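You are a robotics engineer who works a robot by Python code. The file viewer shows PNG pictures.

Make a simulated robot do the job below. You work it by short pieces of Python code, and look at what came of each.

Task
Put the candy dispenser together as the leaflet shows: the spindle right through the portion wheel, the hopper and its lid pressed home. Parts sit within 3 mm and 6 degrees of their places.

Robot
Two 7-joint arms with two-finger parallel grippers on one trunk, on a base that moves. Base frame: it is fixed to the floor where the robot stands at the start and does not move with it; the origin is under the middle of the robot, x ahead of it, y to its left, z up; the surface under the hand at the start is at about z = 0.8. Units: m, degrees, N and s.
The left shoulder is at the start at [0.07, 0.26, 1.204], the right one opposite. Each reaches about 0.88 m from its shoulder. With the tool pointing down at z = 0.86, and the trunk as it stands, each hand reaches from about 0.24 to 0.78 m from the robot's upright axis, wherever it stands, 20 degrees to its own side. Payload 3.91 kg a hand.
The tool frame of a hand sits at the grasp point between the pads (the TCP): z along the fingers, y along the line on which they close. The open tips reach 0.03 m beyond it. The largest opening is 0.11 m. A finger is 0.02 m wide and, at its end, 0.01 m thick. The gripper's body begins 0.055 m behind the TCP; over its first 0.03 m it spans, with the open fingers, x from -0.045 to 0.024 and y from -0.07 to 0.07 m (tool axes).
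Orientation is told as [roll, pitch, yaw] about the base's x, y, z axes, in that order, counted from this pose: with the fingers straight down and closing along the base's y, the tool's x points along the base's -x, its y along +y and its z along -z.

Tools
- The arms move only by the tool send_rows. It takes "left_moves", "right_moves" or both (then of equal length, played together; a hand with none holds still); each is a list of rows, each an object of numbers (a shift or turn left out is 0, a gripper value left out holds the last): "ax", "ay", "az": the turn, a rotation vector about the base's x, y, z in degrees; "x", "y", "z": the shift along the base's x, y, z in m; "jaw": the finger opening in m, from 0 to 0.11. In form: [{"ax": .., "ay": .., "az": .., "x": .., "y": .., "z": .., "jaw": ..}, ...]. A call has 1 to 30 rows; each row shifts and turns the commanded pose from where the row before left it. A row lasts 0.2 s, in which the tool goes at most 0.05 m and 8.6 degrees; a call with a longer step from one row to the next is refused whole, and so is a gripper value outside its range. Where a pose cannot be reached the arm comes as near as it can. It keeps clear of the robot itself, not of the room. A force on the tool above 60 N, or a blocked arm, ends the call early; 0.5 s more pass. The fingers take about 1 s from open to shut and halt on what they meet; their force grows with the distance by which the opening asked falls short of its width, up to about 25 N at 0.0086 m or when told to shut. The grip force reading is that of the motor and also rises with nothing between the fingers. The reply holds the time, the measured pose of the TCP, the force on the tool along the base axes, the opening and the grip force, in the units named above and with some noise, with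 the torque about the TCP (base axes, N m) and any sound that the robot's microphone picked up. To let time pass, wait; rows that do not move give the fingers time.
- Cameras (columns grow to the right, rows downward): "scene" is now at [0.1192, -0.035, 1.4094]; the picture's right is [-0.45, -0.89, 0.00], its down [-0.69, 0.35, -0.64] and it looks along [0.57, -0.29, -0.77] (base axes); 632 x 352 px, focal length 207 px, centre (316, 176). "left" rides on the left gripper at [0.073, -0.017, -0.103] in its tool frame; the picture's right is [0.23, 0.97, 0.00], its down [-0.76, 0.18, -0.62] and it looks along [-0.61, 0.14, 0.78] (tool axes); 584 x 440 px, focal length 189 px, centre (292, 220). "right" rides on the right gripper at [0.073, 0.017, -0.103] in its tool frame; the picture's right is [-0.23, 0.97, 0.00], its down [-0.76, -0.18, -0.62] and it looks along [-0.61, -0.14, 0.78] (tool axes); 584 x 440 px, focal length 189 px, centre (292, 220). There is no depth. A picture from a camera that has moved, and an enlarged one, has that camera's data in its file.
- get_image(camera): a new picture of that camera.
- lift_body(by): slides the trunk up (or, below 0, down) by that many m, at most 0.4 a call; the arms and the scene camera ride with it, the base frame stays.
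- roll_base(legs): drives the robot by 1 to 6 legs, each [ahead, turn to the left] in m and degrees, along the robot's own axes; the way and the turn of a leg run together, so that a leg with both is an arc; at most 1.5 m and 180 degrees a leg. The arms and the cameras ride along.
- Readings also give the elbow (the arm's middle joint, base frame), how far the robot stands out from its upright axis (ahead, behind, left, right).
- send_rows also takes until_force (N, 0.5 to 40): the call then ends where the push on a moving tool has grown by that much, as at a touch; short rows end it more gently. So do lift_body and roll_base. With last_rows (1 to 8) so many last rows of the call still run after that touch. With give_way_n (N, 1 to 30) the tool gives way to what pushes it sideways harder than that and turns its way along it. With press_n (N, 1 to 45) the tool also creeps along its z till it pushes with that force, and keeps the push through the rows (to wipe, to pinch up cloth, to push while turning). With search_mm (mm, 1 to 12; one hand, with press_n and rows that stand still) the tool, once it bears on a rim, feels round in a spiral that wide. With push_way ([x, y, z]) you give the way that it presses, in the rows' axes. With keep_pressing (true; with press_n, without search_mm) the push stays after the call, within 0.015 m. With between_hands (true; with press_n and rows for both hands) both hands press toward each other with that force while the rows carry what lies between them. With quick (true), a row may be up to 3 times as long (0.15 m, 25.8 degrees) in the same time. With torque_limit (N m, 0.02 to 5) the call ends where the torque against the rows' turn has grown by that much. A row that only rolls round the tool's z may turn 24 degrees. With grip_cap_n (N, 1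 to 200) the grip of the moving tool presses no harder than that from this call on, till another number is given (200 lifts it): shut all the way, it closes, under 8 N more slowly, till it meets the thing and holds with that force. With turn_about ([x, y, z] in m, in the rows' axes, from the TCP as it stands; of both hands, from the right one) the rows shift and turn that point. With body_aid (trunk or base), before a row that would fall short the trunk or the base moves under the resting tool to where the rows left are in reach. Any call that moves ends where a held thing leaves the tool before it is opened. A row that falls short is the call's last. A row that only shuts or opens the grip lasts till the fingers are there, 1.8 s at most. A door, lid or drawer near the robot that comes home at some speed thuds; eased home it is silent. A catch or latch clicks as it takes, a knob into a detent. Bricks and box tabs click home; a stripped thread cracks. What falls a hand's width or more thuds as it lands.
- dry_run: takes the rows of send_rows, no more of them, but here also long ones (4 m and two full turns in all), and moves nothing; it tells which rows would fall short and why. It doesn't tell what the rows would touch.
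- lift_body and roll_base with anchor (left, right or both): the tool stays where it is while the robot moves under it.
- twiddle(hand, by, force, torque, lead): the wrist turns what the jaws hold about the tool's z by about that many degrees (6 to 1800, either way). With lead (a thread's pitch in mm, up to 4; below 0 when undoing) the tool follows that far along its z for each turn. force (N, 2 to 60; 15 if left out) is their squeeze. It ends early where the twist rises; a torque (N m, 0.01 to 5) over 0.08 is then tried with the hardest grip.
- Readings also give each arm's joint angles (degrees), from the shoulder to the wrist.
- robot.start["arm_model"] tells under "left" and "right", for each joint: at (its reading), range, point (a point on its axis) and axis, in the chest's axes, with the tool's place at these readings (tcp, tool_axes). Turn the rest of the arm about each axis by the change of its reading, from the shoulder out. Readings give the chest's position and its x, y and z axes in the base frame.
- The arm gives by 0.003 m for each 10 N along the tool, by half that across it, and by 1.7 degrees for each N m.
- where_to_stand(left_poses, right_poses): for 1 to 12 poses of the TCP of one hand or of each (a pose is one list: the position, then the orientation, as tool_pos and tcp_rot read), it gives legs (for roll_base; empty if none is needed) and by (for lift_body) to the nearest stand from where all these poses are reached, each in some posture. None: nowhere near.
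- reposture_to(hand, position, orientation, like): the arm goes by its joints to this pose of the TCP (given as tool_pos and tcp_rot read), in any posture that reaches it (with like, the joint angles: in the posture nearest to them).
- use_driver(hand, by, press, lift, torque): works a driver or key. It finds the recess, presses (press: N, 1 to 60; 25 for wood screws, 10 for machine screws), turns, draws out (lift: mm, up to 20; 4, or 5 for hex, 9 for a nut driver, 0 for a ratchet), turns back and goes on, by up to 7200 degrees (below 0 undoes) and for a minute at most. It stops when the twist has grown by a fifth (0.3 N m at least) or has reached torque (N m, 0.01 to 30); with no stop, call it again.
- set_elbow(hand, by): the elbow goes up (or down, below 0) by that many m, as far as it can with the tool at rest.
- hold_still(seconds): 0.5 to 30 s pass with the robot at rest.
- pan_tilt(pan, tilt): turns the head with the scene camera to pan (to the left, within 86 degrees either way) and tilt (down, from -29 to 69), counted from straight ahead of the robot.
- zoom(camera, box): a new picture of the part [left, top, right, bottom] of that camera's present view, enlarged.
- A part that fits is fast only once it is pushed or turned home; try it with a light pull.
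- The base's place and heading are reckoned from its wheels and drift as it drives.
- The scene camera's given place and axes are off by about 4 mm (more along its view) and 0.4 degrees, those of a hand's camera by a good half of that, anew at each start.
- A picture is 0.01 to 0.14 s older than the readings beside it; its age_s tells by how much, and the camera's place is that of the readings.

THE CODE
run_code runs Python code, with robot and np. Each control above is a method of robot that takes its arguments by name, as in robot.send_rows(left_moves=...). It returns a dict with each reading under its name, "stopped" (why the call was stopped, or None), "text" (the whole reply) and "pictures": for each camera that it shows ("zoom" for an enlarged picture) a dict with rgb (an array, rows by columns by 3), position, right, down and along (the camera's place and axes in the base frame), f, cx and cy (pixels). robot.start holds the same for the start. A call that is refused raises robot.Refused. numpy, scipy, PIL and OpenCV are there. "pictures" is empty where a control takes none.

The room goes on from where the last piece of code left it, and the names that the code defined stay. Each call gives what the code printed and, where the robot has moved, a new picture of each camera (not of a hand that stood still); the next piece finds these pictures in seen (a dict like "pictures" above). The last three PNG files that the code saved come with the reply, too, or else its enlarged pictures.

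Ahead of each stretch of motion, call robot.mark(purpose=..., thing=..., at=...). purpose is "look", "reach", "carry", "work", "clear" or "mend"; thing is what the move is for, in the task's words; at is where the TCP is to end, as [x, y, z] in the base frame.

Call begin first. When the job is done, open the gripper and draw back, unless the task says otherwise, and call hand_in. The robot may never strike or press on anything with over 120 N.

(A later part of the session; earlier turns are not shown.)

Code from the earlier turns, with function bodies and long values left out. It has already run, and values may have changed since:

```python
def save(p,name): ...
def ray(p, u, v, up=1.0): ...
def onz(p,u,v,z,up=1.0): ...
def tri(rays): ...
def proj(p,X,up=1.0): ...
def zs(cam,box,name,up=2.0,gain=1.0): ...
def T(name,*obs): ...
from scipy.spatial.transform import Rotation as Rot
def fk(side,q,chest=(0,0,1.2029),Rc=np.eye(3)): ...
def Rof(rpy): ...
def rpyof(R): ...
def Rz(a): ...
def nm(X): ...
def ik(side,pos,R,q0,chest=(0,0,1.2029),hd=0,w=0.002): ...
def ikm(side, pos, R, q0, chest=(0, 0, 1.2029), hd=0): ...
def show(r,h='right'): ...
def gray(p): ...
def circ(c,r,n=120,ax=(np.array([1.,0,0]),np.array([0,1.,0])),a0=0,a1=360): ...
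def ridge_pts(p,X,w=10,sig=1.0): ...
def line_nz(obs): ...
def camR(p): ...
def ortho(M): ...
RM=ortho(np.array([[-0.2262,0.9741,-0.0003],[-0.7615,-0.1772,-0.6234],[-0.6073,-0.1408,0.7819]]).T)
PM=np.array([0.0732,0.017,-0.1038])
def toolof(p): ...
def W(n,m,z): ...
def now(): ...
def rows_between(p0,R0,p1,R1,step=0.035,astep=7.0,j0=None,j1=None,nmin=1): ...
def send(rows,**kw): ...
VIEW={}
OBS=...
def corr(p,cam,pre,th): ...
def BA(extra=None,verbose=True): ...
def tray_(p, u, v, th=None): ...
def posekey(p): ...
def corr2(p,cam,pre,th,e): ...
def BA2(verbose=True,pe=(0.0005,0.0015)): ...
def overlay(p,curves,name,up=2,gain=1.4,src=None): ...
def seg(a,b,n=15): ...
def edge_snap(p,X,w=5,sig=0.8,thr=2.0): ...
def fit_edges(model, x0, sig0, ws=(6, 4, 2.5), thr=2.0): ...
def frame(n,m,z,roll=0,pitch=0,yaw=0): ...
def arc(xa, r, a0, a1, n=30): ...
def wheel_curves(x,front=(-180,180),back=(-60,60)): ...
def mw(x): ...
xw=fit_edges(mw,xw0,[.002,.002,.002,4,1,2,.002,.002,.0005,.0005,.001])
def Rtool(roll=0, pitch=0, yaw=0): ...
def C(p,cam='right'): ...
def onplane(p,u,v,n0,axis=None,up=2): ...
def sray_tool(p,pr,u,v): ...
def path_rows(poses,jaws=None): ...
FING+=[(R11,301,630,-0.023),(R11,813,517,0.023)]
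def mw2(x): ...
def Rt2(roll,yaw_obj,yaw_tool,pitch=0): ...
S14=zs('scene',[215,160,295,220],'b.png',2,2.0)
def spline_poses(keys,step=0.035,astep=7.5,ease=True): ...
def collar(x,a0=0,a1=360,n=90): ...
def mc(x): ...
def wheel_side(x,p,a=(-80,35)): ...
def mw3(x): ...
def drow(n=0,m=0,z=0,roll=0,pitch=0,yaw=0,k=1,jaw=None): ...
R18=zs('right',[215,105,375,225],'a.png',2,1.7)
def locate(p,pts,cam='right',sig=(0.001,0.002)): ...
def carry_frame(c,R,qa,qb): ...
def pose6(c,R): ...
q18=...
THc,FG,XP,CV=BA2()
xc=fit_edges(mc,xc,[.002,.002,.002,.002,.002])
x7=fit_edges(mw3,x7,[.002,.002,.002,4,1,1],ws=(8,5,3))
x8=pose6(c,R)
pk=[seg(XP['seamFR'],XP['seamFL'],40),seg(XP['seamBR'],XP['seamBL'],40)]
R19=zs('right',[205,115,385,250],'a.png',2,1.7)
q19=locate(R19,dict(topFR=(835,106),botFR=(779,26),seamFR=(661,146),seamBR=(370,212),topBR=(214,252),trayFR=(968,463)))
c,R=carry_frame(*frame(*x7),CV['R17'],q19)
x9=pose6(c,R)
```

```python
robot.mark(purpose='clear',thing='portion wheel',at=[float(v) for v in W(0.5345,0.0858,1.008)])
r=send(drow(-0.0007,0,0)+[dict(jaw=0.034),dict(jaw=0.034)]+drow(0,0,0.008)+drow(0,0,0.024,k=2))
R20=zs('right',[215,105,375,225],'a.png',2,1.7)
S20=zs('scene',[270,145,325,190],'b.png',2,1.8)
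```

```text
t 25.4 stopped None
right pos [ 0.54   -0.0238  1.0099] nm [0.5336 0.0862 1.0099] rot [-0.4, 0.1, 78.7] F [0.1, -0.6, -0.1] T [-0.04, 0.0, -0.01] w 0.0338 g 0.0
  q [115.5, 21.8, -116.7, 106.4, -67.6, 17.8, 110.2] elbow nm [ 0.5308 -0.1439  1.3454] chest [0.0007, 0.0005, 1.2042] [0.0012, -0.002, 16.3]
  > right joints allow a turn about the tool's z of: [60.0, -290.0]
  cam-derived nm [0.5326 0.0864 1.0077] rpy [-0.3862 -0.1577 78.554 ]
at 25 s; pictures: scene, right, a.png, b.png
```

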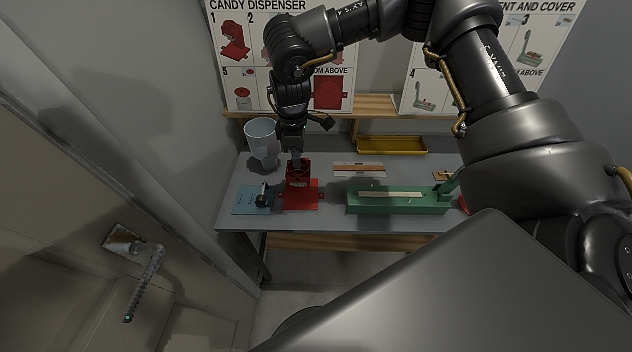

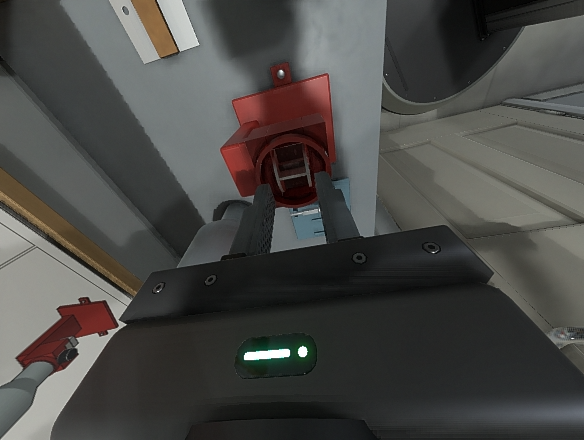

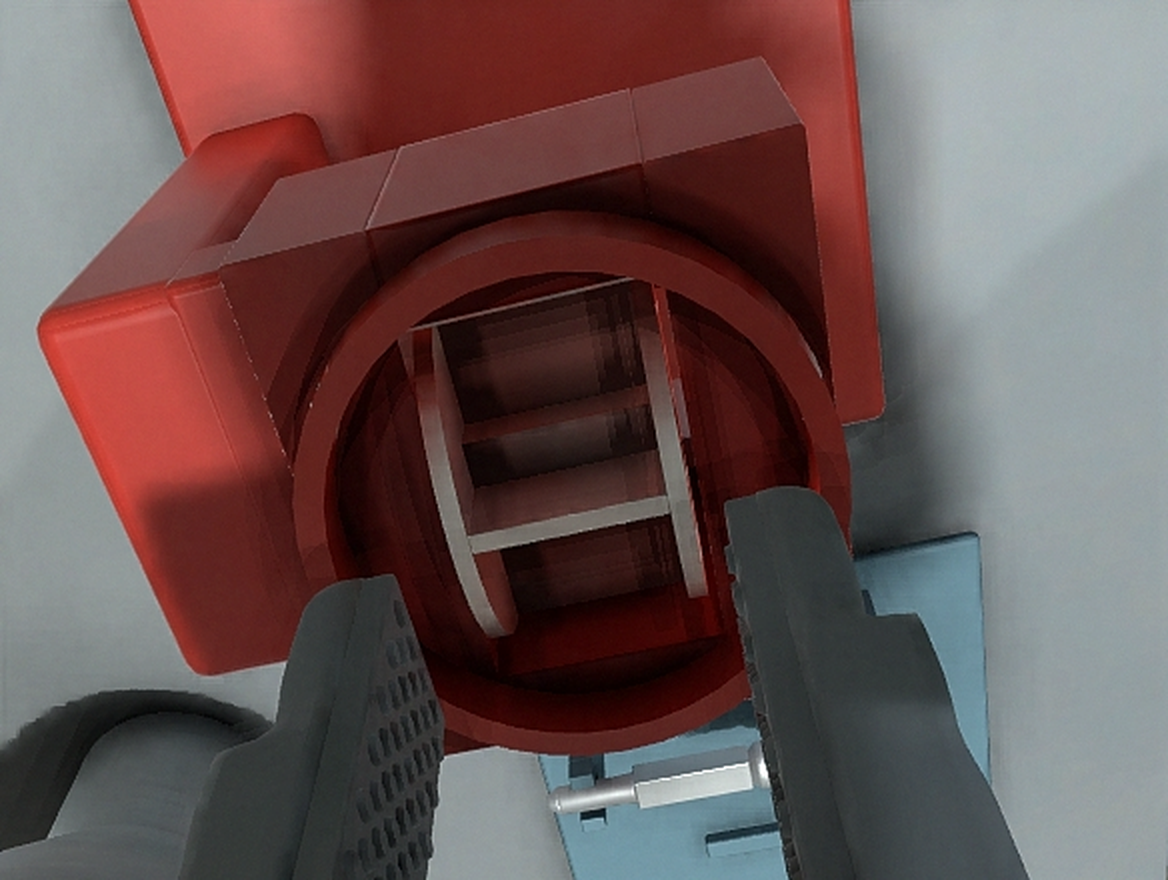

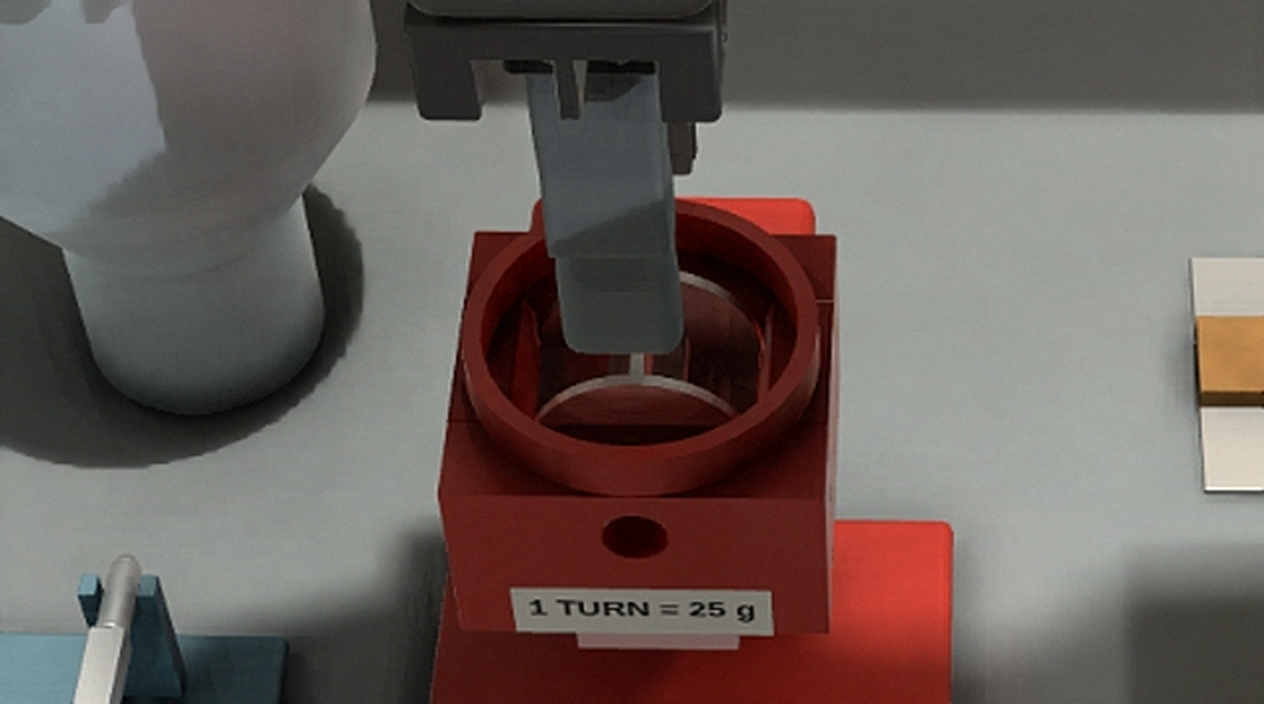

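```python
q20=locate(R20,dict(topFR=(804,124),botFR=(762,57),seamFR=(641,163),seamBR=(366,229),topBR=(219,267),trayFR=(977,533)))
qs20=locate(S20,dict(topFL=(438,494),topFR=(829,499),topBL=(475,232),topBR=(836,236),fhole=(635,537)),'scene')
def mw4(x):
    xx=np.r_[x,xw[6:]]; n,m,z,roll,pitch,yaw,Rw,Wd,tf,tv,rv=xx
    c,R=frame(n,m,z,0,pitch,yaw); c2,R2=frame(n,m,z,roll,pitch,yaw); h=Wd/2
    L=[arc(s,Rw,-50,45) for s in (-h+tf,h-tf,-h,h)]
    V=[seg((-h+tf+.002,s*tv/2,rv),(h-tf-.002,s*tv/2,rv)) for s in (-1,1)]+[seg((-h+tf+.006,rv,tv/2),(h-tf-.002,rv,tv/2))]
    out=[(q20,c+X@R.T) for X in L]+[(q20,c2+X@R2.T) for X in V]
    out+=[(qs20,c+arc(s,Rw,-50,50)@R.T) for s in (-h,-h+tf)]+[(qs20,c+arc(s,Rw,-60,-15)@R.T) for s in (h,h-tf)]+[(qs20,c2+seg((-h+tf+.001,s*tv/2,rv),(-h+tf+.006,s*tv/2,rv),8)@R2.T) for s in (-1,1)]
    return out
x10=fit_edges(mw4,[0.5345,0.0855,0.9338,0,0,0],[.001,.001,.002,4,1,1],ws=(6,4,2.5)); print('wheel',x10)
# spindle model: origin on the axis at the knob's inner face
def poly(xa,r,k0,k1,nseg=12,per=6):
    out=[]
    for k in range(k0,k1):
        a,b=2*np.pi*k/nseg,2*np.pi*(k+1)/nseg
        out.append(seg((xa,r*np.sin(a),r*np.cos(a)),(xa,r*np.sin(b),r*np.cos(b)),per+2)[1:-1])
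    return out
def sil(p,c,R,x0,r0,x1,r1,n=12):
    o=R.T@(np.array(p['position'])-c); d=np.hypot(o[1],o[2]); a=np.arctan2(o[1],o[2]); out=[]
    for s in (-1,1):
        b0=a+s*np.arccos(r0/d); b1=a+s*np.arccos(r1/d)
        out.append(seg((x0,r0*np.sin(b0),r0*np.cos(b0)),(x1,r1*np.sin(b1),r1*np.cos(b1)),n))
    return out
for p,pts in (('R12',[(124,662),(146,625),(297,578),(313,571),(573,493),(592,464),(745,423)]),('R15',[(56,555),(88,513),(240,481),(265,470),(555,410),(577,380),(752,343)])):
    print(p,[np.round(nm(onz(CV[p],u,v,0.8395,2))[:2],4) for u,v in pts])
print('knob',[np.round(nm(onz(CV['R12'],u,v,0.8395,2))[:2],4) for u,v in [(762,263),(968,200),(779,675),(960,630)]])
overlay(q20,[X for p,X in mw4(x10) if p is q20],'a.png',gain=1.9)
```

```text
cam err [ 0.83 -0.36  0.71] [-0.1   0.01  0.09] res [-0.6  0.2  0.  -0.9  0.6  0.1  0.2  1.1 -0.8 -0.2  0.8 -0.8]
cam err [ 0.09  0.15 -0.28] [ 0.01 -0.01 -0.  ] res [ 1.4  0.7 -4.9  0.6  0.5 -0.3 -0.1 -0.5  0.  -0.4]
n 302 median px 0.13173477153091165
wheel [ 0.5343  0.0856  0.9342 -0.1237  0.619   0.1465]
R12 [array([0.5681, 0.21  ]), array([0.5646, 0.2073]), array([0.5475, 0.207 ]), array([0.5457, 0.2068]), array([0.5178, 0.2065]), array([0.5156, 0.2046]), array([0.5001, 0.2049])]
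R15 [array([0.5682, 0.2099]), array([0.5637, 0.2069]), array([0.5483, 0.207 ]), array([0.5457, 0.2065]), array([0.5179, 0.2067]), array([0.5159, 0.2048]), array([0.5001, 0.2049])]
knob [array([0.4978, 0.1934]), array([0.4789, 0.1934]), array([0.4977, 0.2274]), array([0.4783, 0.2276])]
at 25 s; pictures: a.png
```

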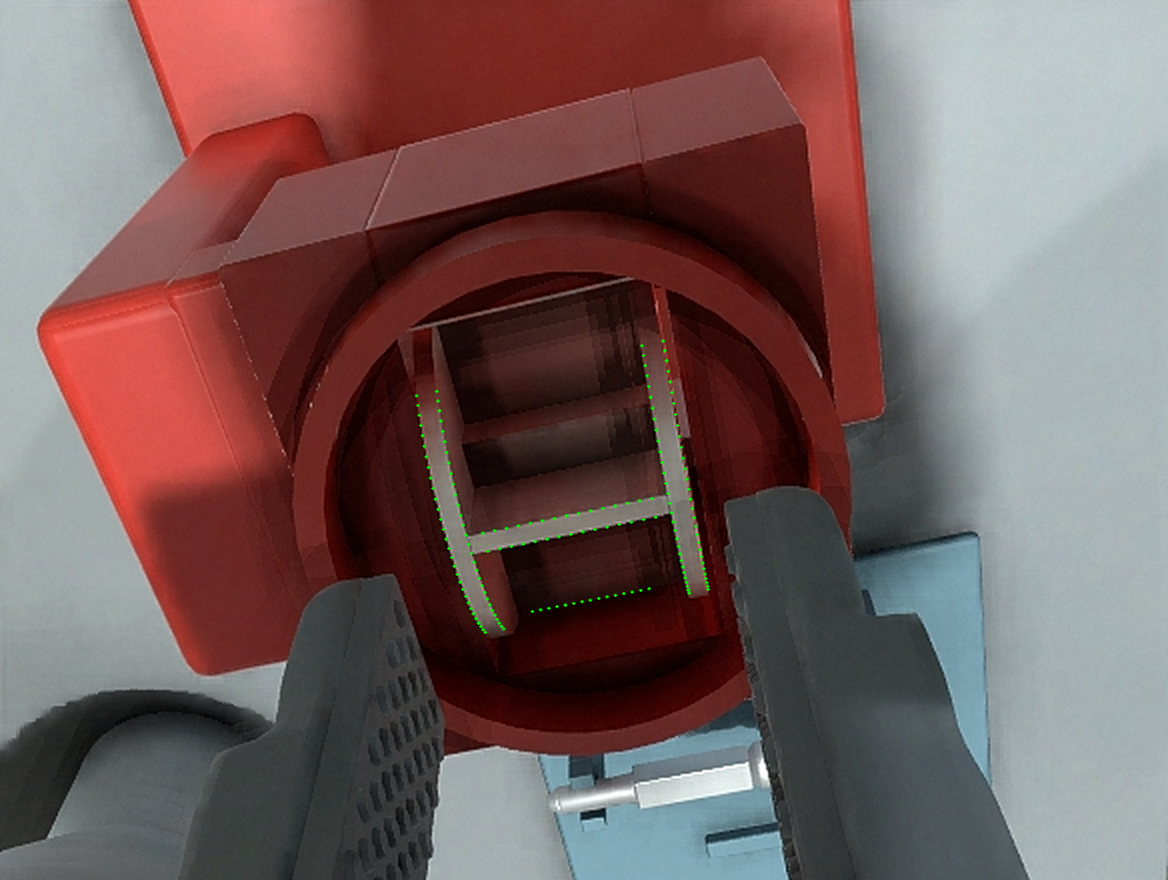

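```python
SP0=np.array([0.0170,0.0056,0.0038,0.0034])
def sp_curves(x,p,dims=None,knob=True,parts='bst'):
    n,m,z,roll,pitch,yaw=x[:6]; rk,rb,hs,rt=SP0 if dims is None else dims
    c,R=frame(n,m,z,roll,pitch,yaw); o=R.T@(np.array(p['position'])-c); L=[]
    if 'b' in parts: L+=sil(p,c,R,0.006,rb,0.015,rb,8)
    if 't' in parts: L+=sil(p,c,R,0.049,rt,0.063,rt,10)
    if 's' in parts:
        for sy in (-1,1):
            for sz in (-1,1):
                if o[1]*sy>hs or o[2]*sz>hs: L.append(seg((0.020,sy*hs,sz*hs),(0.044,sy*hs,sz*hs),14))
        L.append(seg((0.0457,-hs*.7,hs),(0.0457,hs*.7,hs),6)); L.append(seg((0.018,-hs*.7,hs),(0.018,hs*.7,hs),6))
    if knob:
        V=np.array([(0,rk*np.sin(k*np.pi/6),rk*np.cos(k*np.pi/6)) for k in range(12)])
        d=o[1:]/np.linalg.norm(o[1:]); pr=np.array([d[1],-d[0]]); ang=((V[:,1:]-o[1:])@pr)/(-(V[:,1:]-o[1:])@d)
        for k in (np.argmin(ang),np.argmax(ang)): L.append(seg(V[k]+(-0.0205,0,0),V[k]+(-0.0035,0,0),12))
    return [c+X@R.T for X in L]
def ms(x):
    out=[]
    for v in ('R12','R15','R7','R4','W1','W2'): out+=[(CV[v],X) for X in sp_curves(x,CV[v],x[6:])]
    return out
xs=fit_edges(ms,np.r_[0.5001,0.2105,0.8395,0,0,0,SP0],[.001,.001,.001,4,1,1,.0005,.0003,.0003,.0003],ws=(6,4,2.5)); print(xs)
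SP0=xs[6:].copy()
overlay(CV['R15'],sp_curves(xs,CV['R15']),'a.png',gain=1.9)
qS14=C(S14,'scene')
print('posts', nm(tri([ray(CV['R15'],939,68,2),ray(qS14,779,492,2),ray(CV['W3'],254,309,2)])[0]), nm(tri([ray(CV['R7'],661,270,2),ray(qS14,633,491,2),ray(CV['W2'],526,335,2)])[0]))
print([nm(onz(CV['R15'],u,v,0.833,2)) for u,v in [(905,47),(980,28),(970,94),(899,110)]])
```

```text
n 691 median px 0.3021187197019681
[ 0.5001  0.2105  0.8393  0.1563 -0.1887  0.0263  0.0169  0.0058  0.0039
  0.0036]
posts [0.4853 0.1904 0.8331] [0.4854 0.2314 0.8328]
[array([0.4882, 0.1888, 0.833 ]), array([0.4824, 0.1888, 0.833 ]), array([0.4821, 0.1926, 0.833 ]), array([0.4878, 0.1925, 0.833 ])]
at 25 s; pictures: a.png
```

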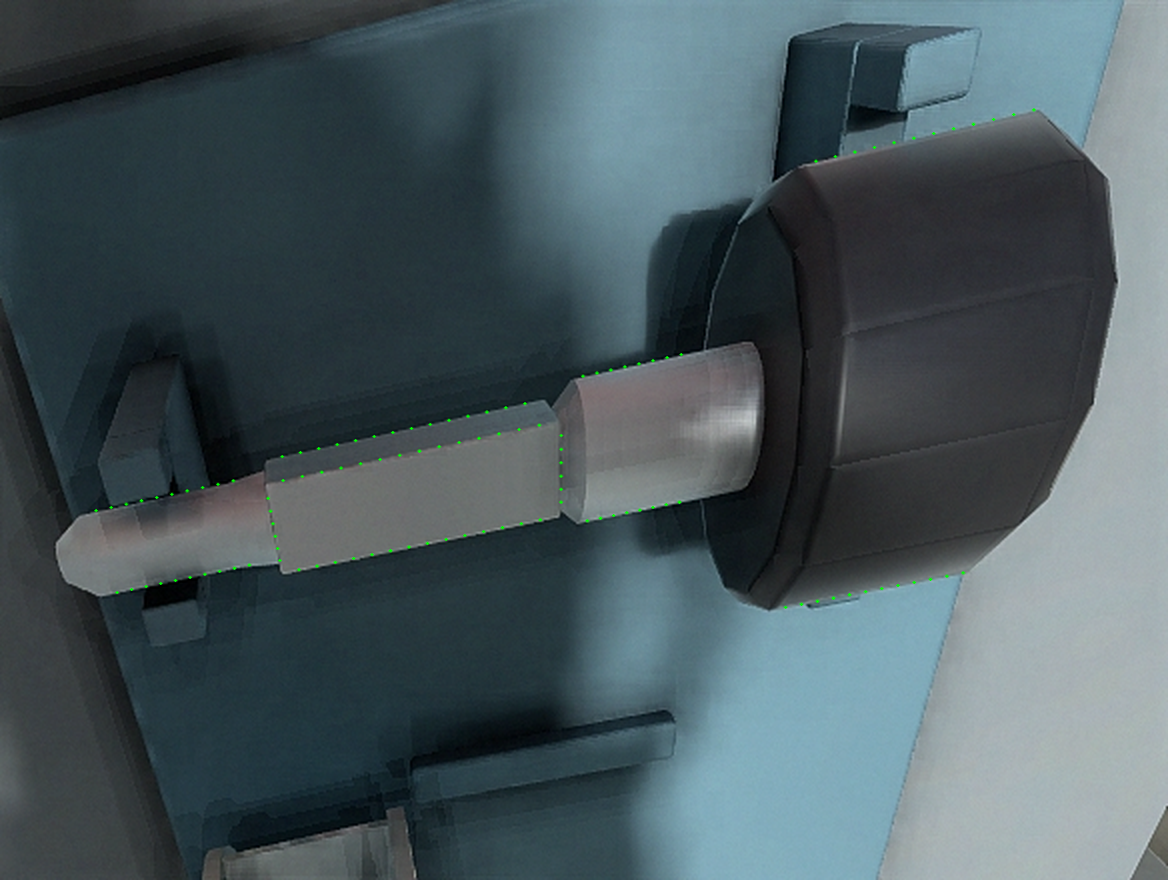

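```python
R180=Rt2(0,0,180)
p0,Rc0=now(); p0=p0+W(0.0008,-0.0004,0.0007)
keys=[(p0,Rt2(0,0,90)),(W(0.512,0.14,1.005),Rt2(0,0,122)),(W(0.493,0.192,0.96),Rt2(0,0,158)),(W(0.487,0.2105,0.893),R180)]
keys[0]=(p0,Rc0)
poses=spline_poses(keys,astep=8.2); print(np.array([nm(p) for p,R in poses]))
rows=path_rows(poses,list(np.linspace(0.034,0.05,5))+[0.05]*30)
print(robot.dry_run(right_moves=rows+drow(z=-0.029)+drow(z=0.05)+drow(-0.075,-0.125,0.046)+drow(0.075))['text'])
robot.mark(purpose='reach',thing='spindle',at=[float(v) for v in W(0.487,0.2105,0.8645)])
r=send(rows)
R21=zs('right',[190,20,410,215],'a.png',2,1.7)
S21=zs('scene',[215,160,295,220],'b.png',2,1.8)
```

```text
[[0.5334 0.086  1.0084]
 [0.5305 0.0931 1.0088]
 [0.5249 0.1072 1.0094]
 [0.5193 0.1211 1.0088]
 [0.514  0.1348 1.0065]
 [0.5087 0.1486 1.0015]
 [0.5037 0.1621 0.9936]
 [0.4992 0.1744 0.9832]
 [0.4955 0.185  0.9709]
 [0.4922 0.1943 0.9555]
 [0.4893 0.2031 0.9315]
 [0.4876 0.2084 0.906 ]
 [0.487  0.2105 0.893 ]]
every row is in reach
t 28.3 stopped None
right pos [0.5194 0.1074 0.8951] nm [0.4868 0.2105 0.8951] rot [0.3, 0.0, 168.3] F [-0.3, -0.4, -0.5] T [-0.01, 0.01, 0.0] w 0.05 g 0.0
  q [104.7, -1.3, -126.7, 88.0, -53.8, 16.0, 27.5] elbow nm [0.4967 0.0056 1.2812] chest [-0.0001, -0.0015, 1.2051] [0.0012, -0.002, 16.3]
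  > right joints allow a turn about the tool's z of: [150.0, -210.0]
  cam-derived nm [0.4874 0.2113 0.893 ] rpy [  0.298   -0.067  168.2031]
at 28 s; pictures: scene, right, a.png, b.png
```

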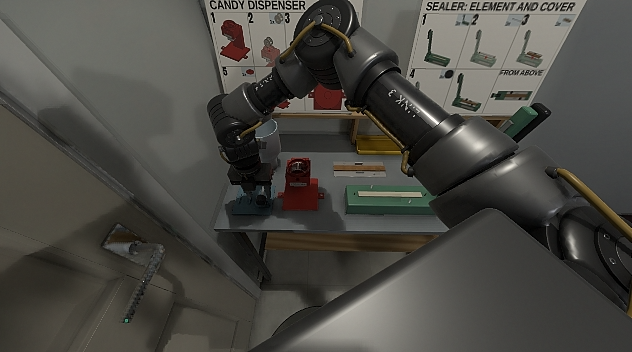

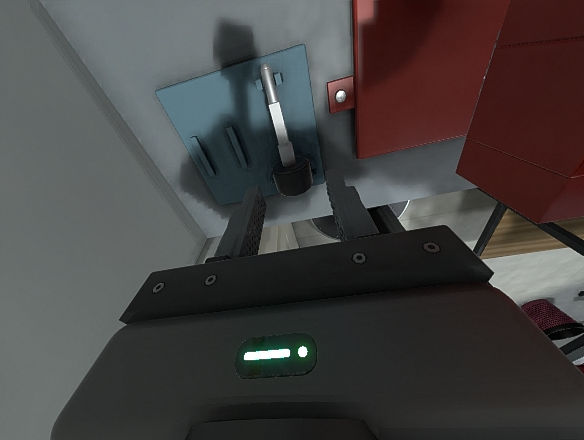

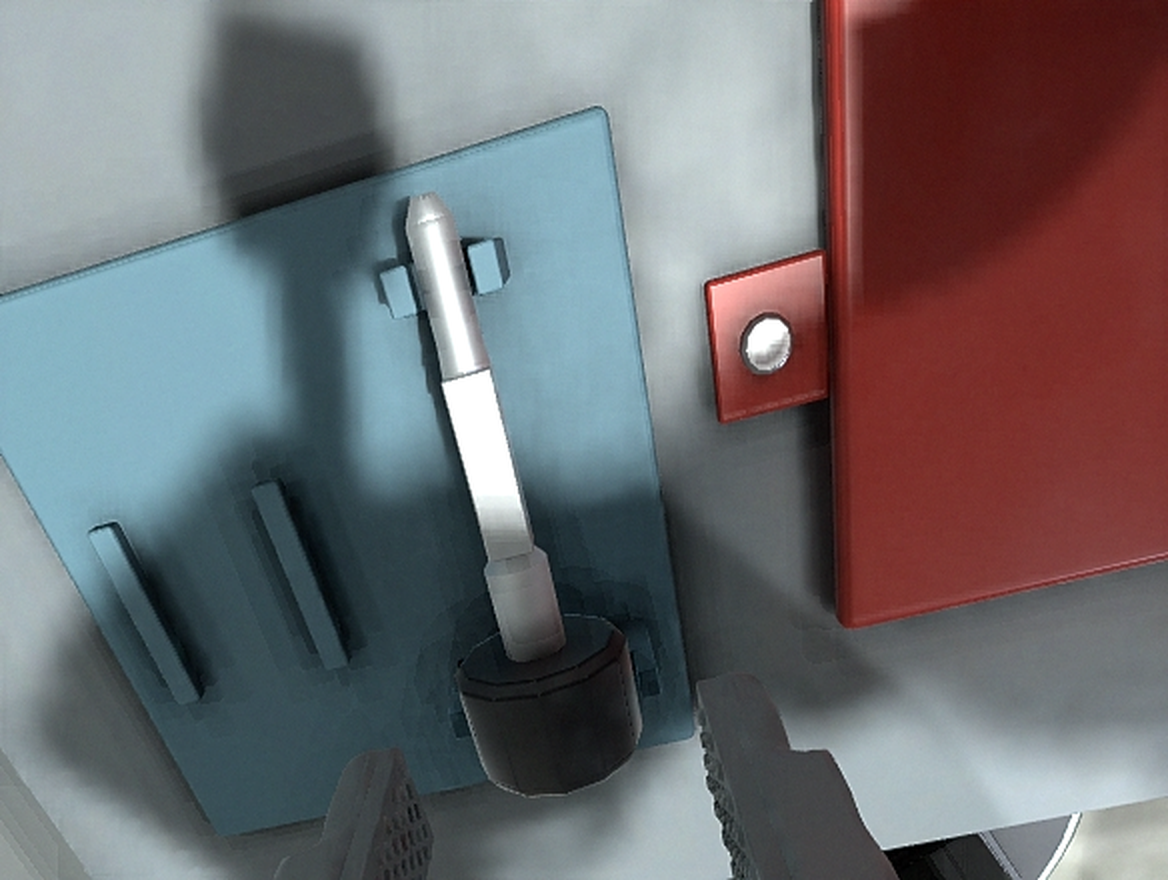

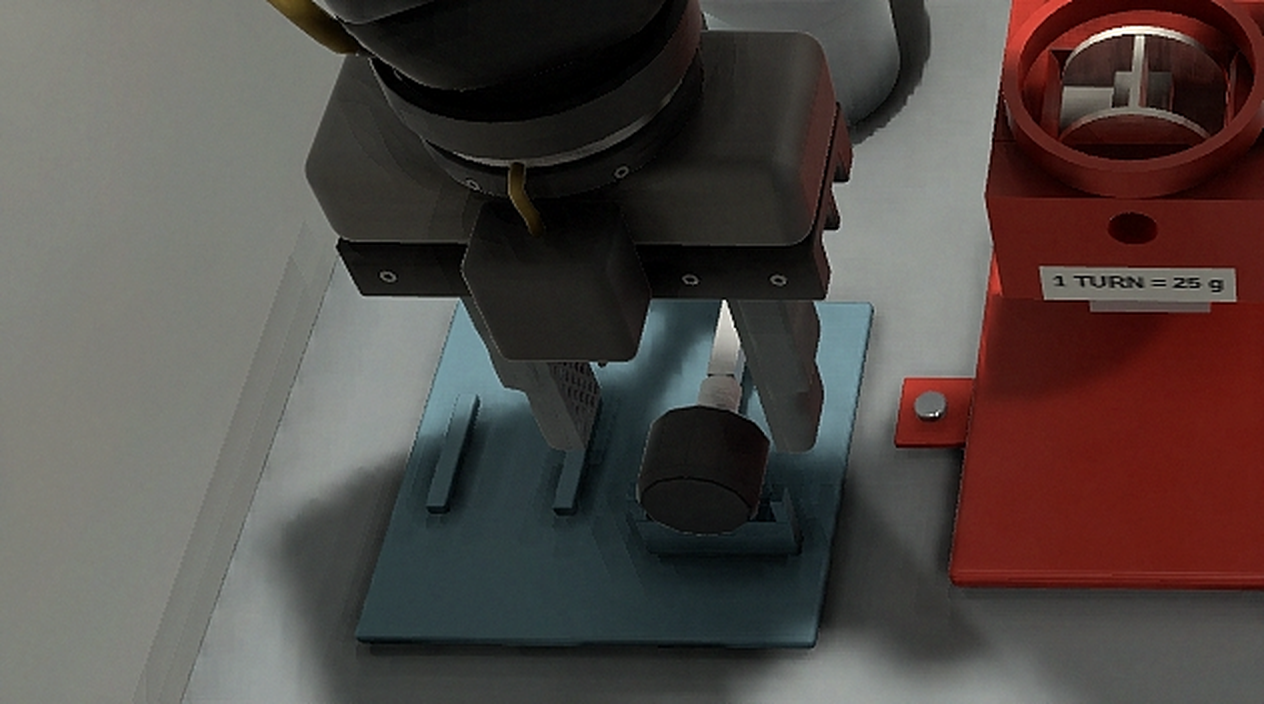

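```python
VIEW['R21']=(R21,'right',False); VIEW['R19']=(R19,'right',False); VIEW['R20']=(R20,'right',False)
for k,uv in dict(trayBR=(604,105),trayFR=(694,736),trayFL=(222,836),screwL=(766,344),sqBL=(442,381),sqBR=(490,369),sqFL=(488,559),sqFR=(533,551),tpostL=(399,292),tpostR=(485,267)).items(): OBS[k]['R21']=uv
for k,uv in dict(topFR=(804,124),botFR=(762,57),seamFR=(641,163),seamBR=(366,229),topBR=(219,267),trayFR=(977,533)).items(): OBS[k]['R20']=uv
for k,uv in dict(topFR=(835,106),botFR=(779,26),seamFR=(661,146),seamBR=(370,212),topBR=(214,252),trayFR=(968,463)).items(): OBS[k]['R19']=uv
FING+=[(R21,401,749,-0.025),(R21,697,682,0.025)]
THc,FG,XP,CV=BA2(verbose=False,pe=(0.0007,0.0015))
print(np.round(THc[12:15]*1000,1),np.degrees(THc[15:18]),FG)
for k in ('topFL','topFR','seamBR','fhole','bhole','postR','sqBL','sqFR','trayFR'): print(k,nm(XP[k]),[v+':%.0f'%np.linalg.norm(proj(CV[v],XP[k],2)[0]-uv) for v,uv in OBS[k].items()])
def true_tool(q):
    # tool pose from a corrected right-camera pose
    Rc=ortho(camR(q))@Rot.from_rotvec(THc[15:18]).as_matrix().T; pos=np.array(q['position'])-Rc@THc[12:15]
    Rt=Rc@RM.T; return pos-Rt@PM,Rt
def ms(x):
    out=[]
    for v in ('R12','R15','R7','R4','W1','W2','R21'): out+=[(CV[v],X) for X in sp_curves(x,CV[v])]
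    return out
xs=fit_edges(ms,xs[:6],[.001,.001,.001,4,1,1],ws=(6,4,2.5)); print(xs)
t21,Rt21=true_tool(CV['R21']); print(nm(t21),rpyof(Rt21))
```

```text
[-1.5  0.5  0.3] [ 0.193  -0.0315  0.0394] [0.0097 0.001  0.0294]
topFL [0.5003 0.1215 0.9465] ['H1:1', 'H2:1', 'R3:2', 'S3:1', 'R5:1', 'S4:2', 'R8:1', 'R17:0', 'S17:0']
topFR [0.5003 0.0503 0.9466] ['H1:1', 'H2:2', 'R3:2', 'S3:1', 'R5:2', 'R17:1', 'S17:4', 'R18:0', 'R20:0', 'R19:0']
seamBR [0.5498 0.0501 0.9466] ['H1:2', 'H2:1', 'R3:2', 'S4:0', 'R17:0', 'R18:0', 'R20:1', 'R19:2']
fhole [0.4999 0.086  0.9353] ['H1:1', 'H2:1', 'R3:1', 'S3:1', 'R5:0', 'S6:1', 'S11:1', 'S17:1']
bhole [0.5498 0.0859 0.9353] ['H1:1', 'H2:1', 'R3:1', 'S3:1', 'S4:1', 'S11:0']
postR [0.4855 0.1909 0.8334] ['W1:3', 'W2:3', 'W3:5', 'R4:6', 'R15:1']
sqBL [0.5458 0.2147 0.8436] ['W1:2', 'W2:1', 'R4:1', 'R5:1', 'R3:2', 'R7:1', 'R12:1', 'R15:1', 'R21:1']
sqFR [0.5182 0.2071 0.8429] ['W1:3', 'W2:2', 'W3:0', 'R4:5', 'R3:1', 'R5:1', 'R7:1', 'R12:3', 'R15:3', 'R21:1']
trayFR [0.4545 0.1814 0.8024] ['P1:2', 'P3:2', 'R1:3', 'R4:2', 'S3:1', 'R3:0', 'L3:1', 'S6:1', 'R7:2', 'R13:1', 'S11:1', 'R17:2', 'R18:1', 'R21:2', 'R20:1', 'R19:1']
Traceback (most recent call last):
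  File "code46", line 18, in <module>
    xs=fit_edges(ms,xs[:6],[.001,.001,.001,4,1,1],ws=(6,4,2.5)); print(xs)
  File "code25", line 35, in fit_edges
    s=least_squares(f,x,loss='cauchy',x_scale=sig0); x=s.x
  File "code25", line 33, in f
    if len(ii): res.append(np.sum((proj(p,X[ii])-pt)*nr,1)/0.7)
                                          ~^^^^
IndexError: index 6 is out of bounds for axis 0 with size 6
at 28 s; pictures: none, as the robot has not moved
```

```python
def sp_curves(x,p,xref=None,knob=True,parts='bst'):
    n,m,z,roll,pitch,yaw=x[:6]; rk,rb,hs,rt=SP0
    c,R=frame(n,m,z,roll,pitch,yaw); c0,R0_=frame(*(x if xref is None else xref)[:6]); o=R0_.T@(np.array(p['position'])-c0); L=[]
    if 'b' in parts: L+=sil(p,c,R,0.006,rb,0.015,rb,8)
    if 't' in parts: L+=sil(p,c,R,0.049,rt,0.063,rt,10)
    if 's' in parts:
        for sy in (-1,1):
            for sz in (-1,1):
                if o[1]*sy>hs*2 or o[2]*sz>hs: L.append(seg((0.020,sy*hs,sz*hs),(0.044,sy*hs,sz*hs),14))
        L.append(seg((0.0457,-hs*.7,hs),(0.0457,hs*.7,hs),6)); L.append(seg((0.018,-hs*.7,hs),(0.018,hs*.7,hs),6))
    if knob:
        V=np.array([(0,rk*np.sin(k*np.pi/6),rk*np.cos(k*np.pi/6)) for k in range(12)])
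        d=o[1:]/np.linalg.norm(o[1:]); pr=np.array([d[1],-d[0]]); ang=((V[:,1:]-o[1:])@pr)/(-(V[:,1:]-o[1:])@d)
        for k in (np.argmin(ang),np.argmax(ang)): L.append(seg(V[k]+(-0.0205,0,0),V[k]+(-0.0035,0,0),12))
    return [c+X@R.T for X in L]
xref=xs[:6].copy()
def ms(x):
    out=[]
    for v in ('R12','R15','R7','R4','W1','W2','R21'): out+=[(CV[v],X) for X in sp_curves(x,CV[v],xref)]
    return out
xs=fit_edges(ms,xref,[.001,.001,.001,4,1,1],ws=(6,4,2.5)); print(xs)
t21,Rt21=true_tool(CV['R21']); print(nm(t21),rpyof(Rt21))
```

```text
n 801 median px 0.2926503056337723
[ 0.5     0.2109  0.8394  0.2903 -0.186   0.0245]
[0.4873 0.2102 0.8927] [  0.354   -0.0612 168.1975]
at 28 s; pictures: none, as the robot has not moved
```

```python
r=send(rows_between(t21,Rt21,W(0.487,0.2109,0.8647),R180,step=0.01),until_force=4)
R22=zs('right',[190,20,410,225],'a.png',2,1.9)
S22=zs('scene',[230,175,290,220],'b.png',2,2.0)
```

```text
t 29.8 stopped None
right pos [0.5212 0.1083 0.8649] nm [0.4884 0.2117 0.8649] rot [-0.2, -0.1, 168.8] F [0.3, 0.0, -0.4] T [0.02, -0.03, 0.0] w 0.05 g 0.1
  q [101.3, -1.7, -127.8, 86.3, -52.4, 13.6, 26.3] elbow nm [0.5002 0.0104 1.262 ] chest [0.0, -0.0014, 1.2051] [0.0012, -0.002, 16.3]
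  > right joints allow a turn about the tool's z of: [160.0, -210.0]
  cam-derived nm [0.4867 0.2111 0.8641] rpy [ -0.1673  -0.0509 168.7312]
at 30 s; pictures: scene, right, a.png, b.png
```

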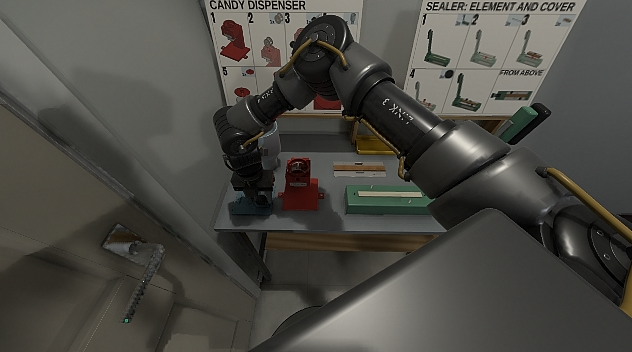

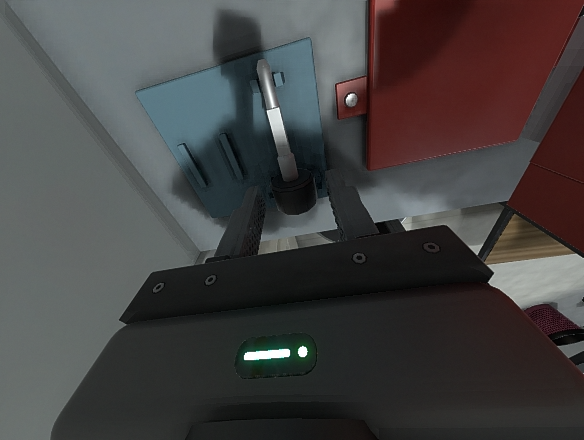

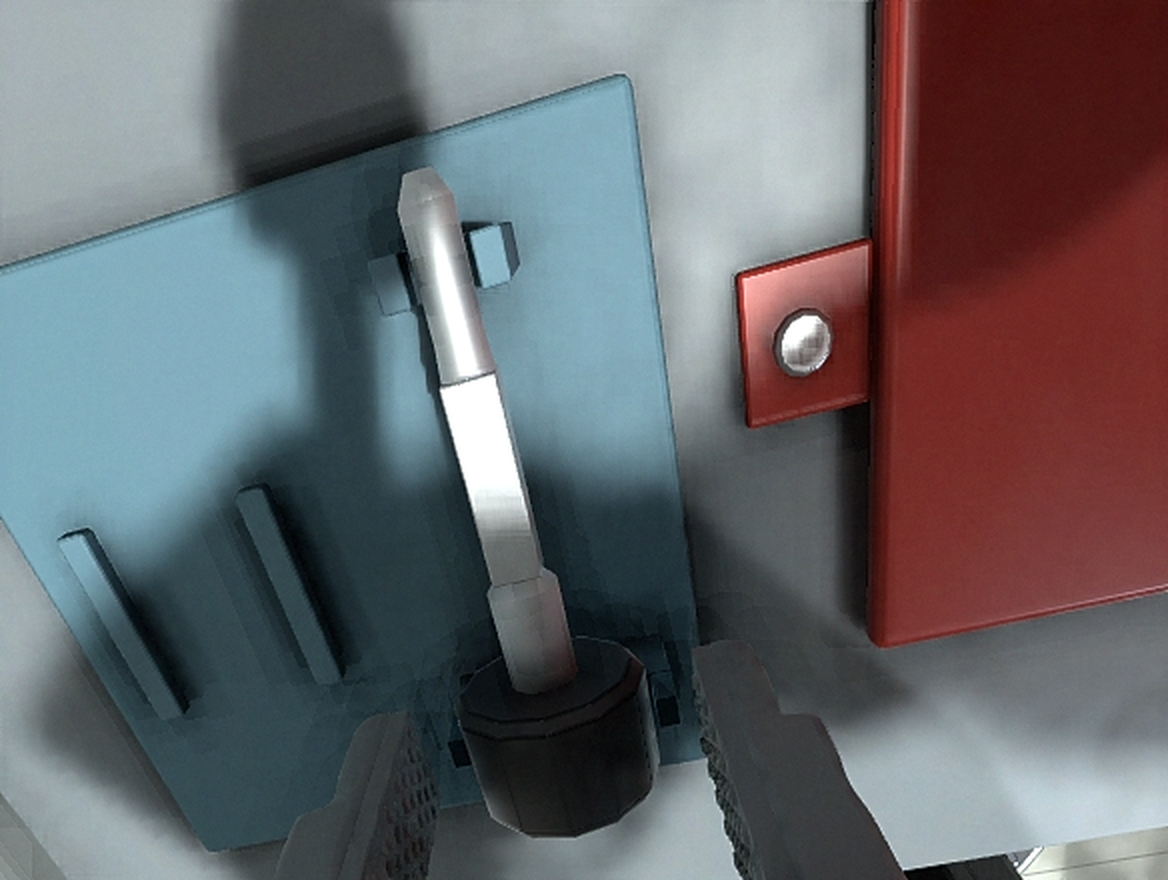

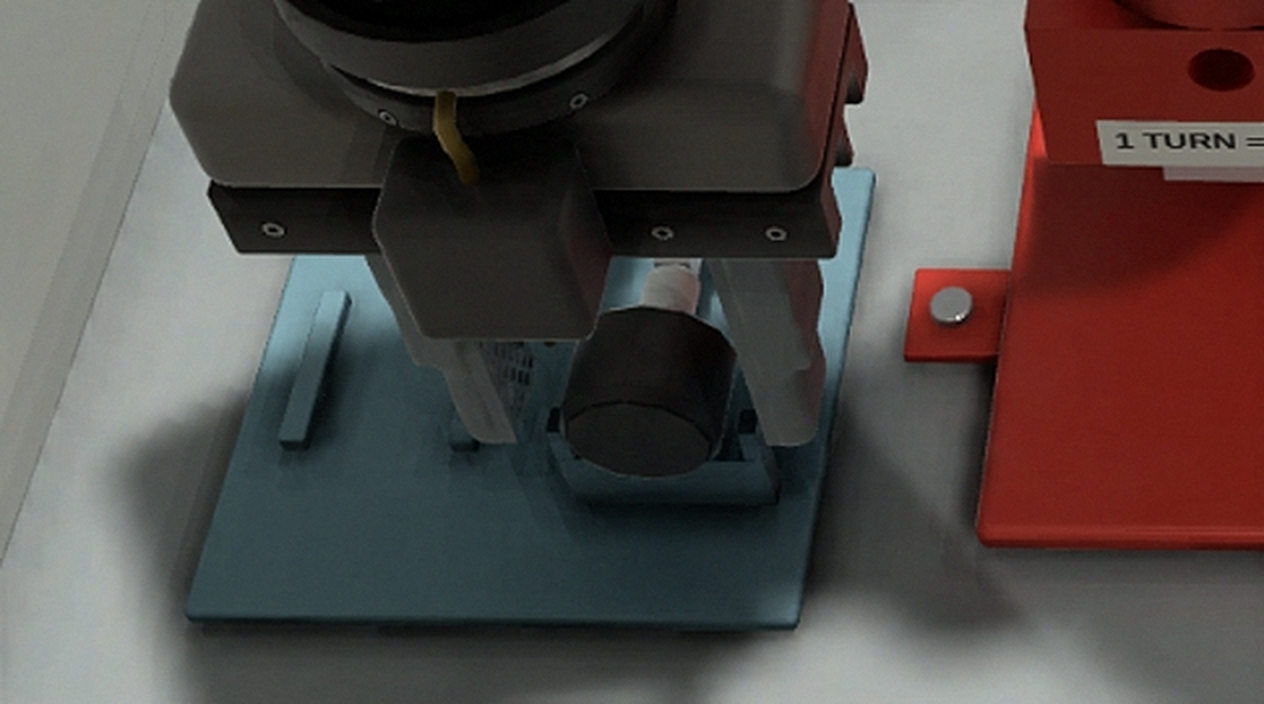

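```python
q22=locate(R22,dict(trayBR=(627,73),trayFL=(210,853),screwL=(803,343),sqBL=(441,387),sqBR=(496,373),sqFL=(493,586),sqFR=(543,576),tpostR=(490,255)))
t22,Rt22=true_tool(q22); print(nm(t22),rpyof(Rt22))
if 0.8636<t22[2]<0.8662:
    r=send([dict(jaw=0.040),dict(jaw=0.0)],grip_cap_n=25)
    R23=zs('right',[190,20,410,225],'a.png',2,1.9)
```

```text
cam err [ 0.18  0.21 -0.29] [-0.12 -0.01 -0.11] res [ 2.8  1.  -0.1 -1.2  1.7 -0.1 -2.  -0.3 -1.1  1.4  0.5  0.2 -1.3 -1.4
  0.5 -0.3]
[0.4869 0.2112 0.8638] [ -0.0516  -0.0376 168.6255]
t 30.8 stopped None
right pos [0.5193 0.1095 0.865 ] nm [0.4863 0.2125 0.865 ] rot [-0.2, 0.0, 168.8] F [0.3, 0.2, 1.0] T [-0.01, 0.01, 0.0] w 0.0327 g 25.3
  q [101.3, -1.8, -127.8, 86.3, -52.4, 13.5, 26.4] elbow nm [0.5002 0.0104 1.262 ] chest [-0.0002, -0.0013, 1.2051] [0.0012, -0.002, 16.3]
  > right joints allow a turn about the tool's z of: [160.0, -210.0]
  cam-derived nm [0.4871 0.2116 0.8638] rpy [ -0.178   -0.0289 168.6475]
at 31 s; pictures: scene, right, a.png
```

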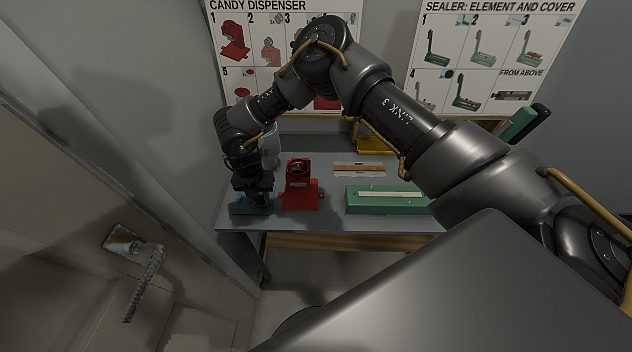

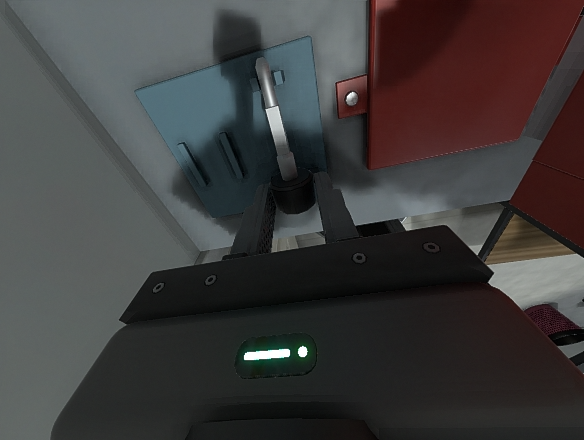

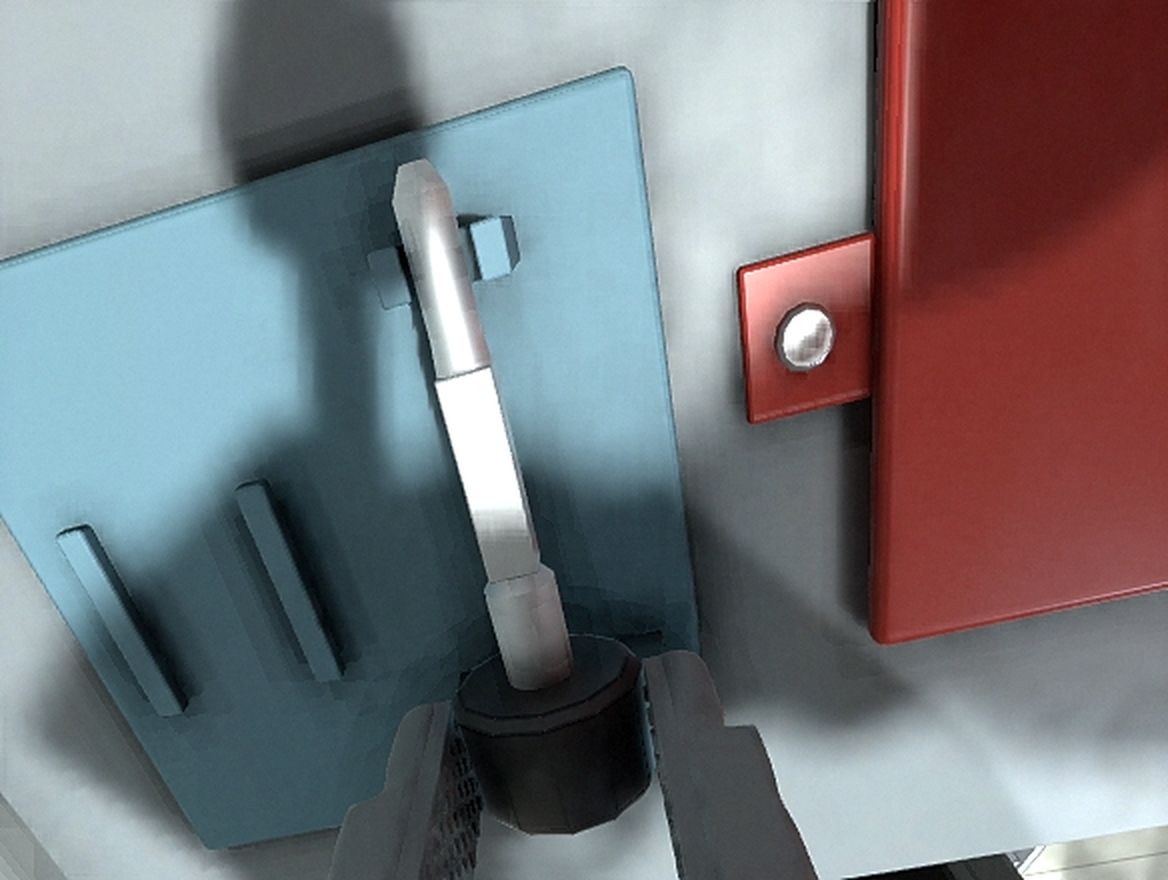

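```python
keys=[(t22,Rt22),(W(0.484,0.211,0.888),R180),(W(0.445,0.198,0.935),R180),(W(0.411,0.14,0.957),R180),(W(0.409,0.086,0.9598),R180)]
poses=spline_poses(keys,step=0.03); print(np.array([nm(p) for p,R in poses]))
robot.mark(purpose='carry',thing='spindle',at=[float(v) for v in W(0.409,0.086,0.9598)])
r=send(path_rows(poses))
R24=zs('right',[170,0,410,225],'a.png',2,1.6)
S24=zs('scene',[265,145,335,215],'b.png',2,1.8)
L24=zs('left',[220,70,310,150],'c.png',2,1.6)
```

```text
[[0.4869 0.2112 0.8638]
 [0.4861 0.2112 0.8772]
 [0.4774 0.2102 0.9024]
 [0.4601 0.2058 0.9225]
 [0.4411 0.195  0.9379]
 [0.4252 0.1762 0.9486]
 [0.4143 0.1525 0.9551]
 [0.409  0.1263 0.9584]
 [0.4085 0.0995 0.9596]
 [0.409  0.086  0.9598]]
t 33.1 stopped None
right pos [0.4179 0.0009 0.9621] nm [0.409  0.0856 0.9621] rot [0.2, 0.0, 168.2] F [-0.1, 0.0, 0.0] T [0.01, 0.0, 0.0] w 0.0327 g 25.0
  q [114.8, 12.6, -119.0, 126.8, -57.8, 6.5, 47.8] elbow nm [ 0.5157 -0.0858  1.3514] chest [0.0, -0.0012, 1.2054] [0.0012, -0.002, 16.3]
  > right joints allow a turn about the tool's z of: [120.0, -220.0]
  cam-derived nm [0.4079 0.0866 0.9607] rpy [  0.0879   0.0251 168.1809]
at 33 s; pictures: scene, right, a.png, b.png, c.png
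```

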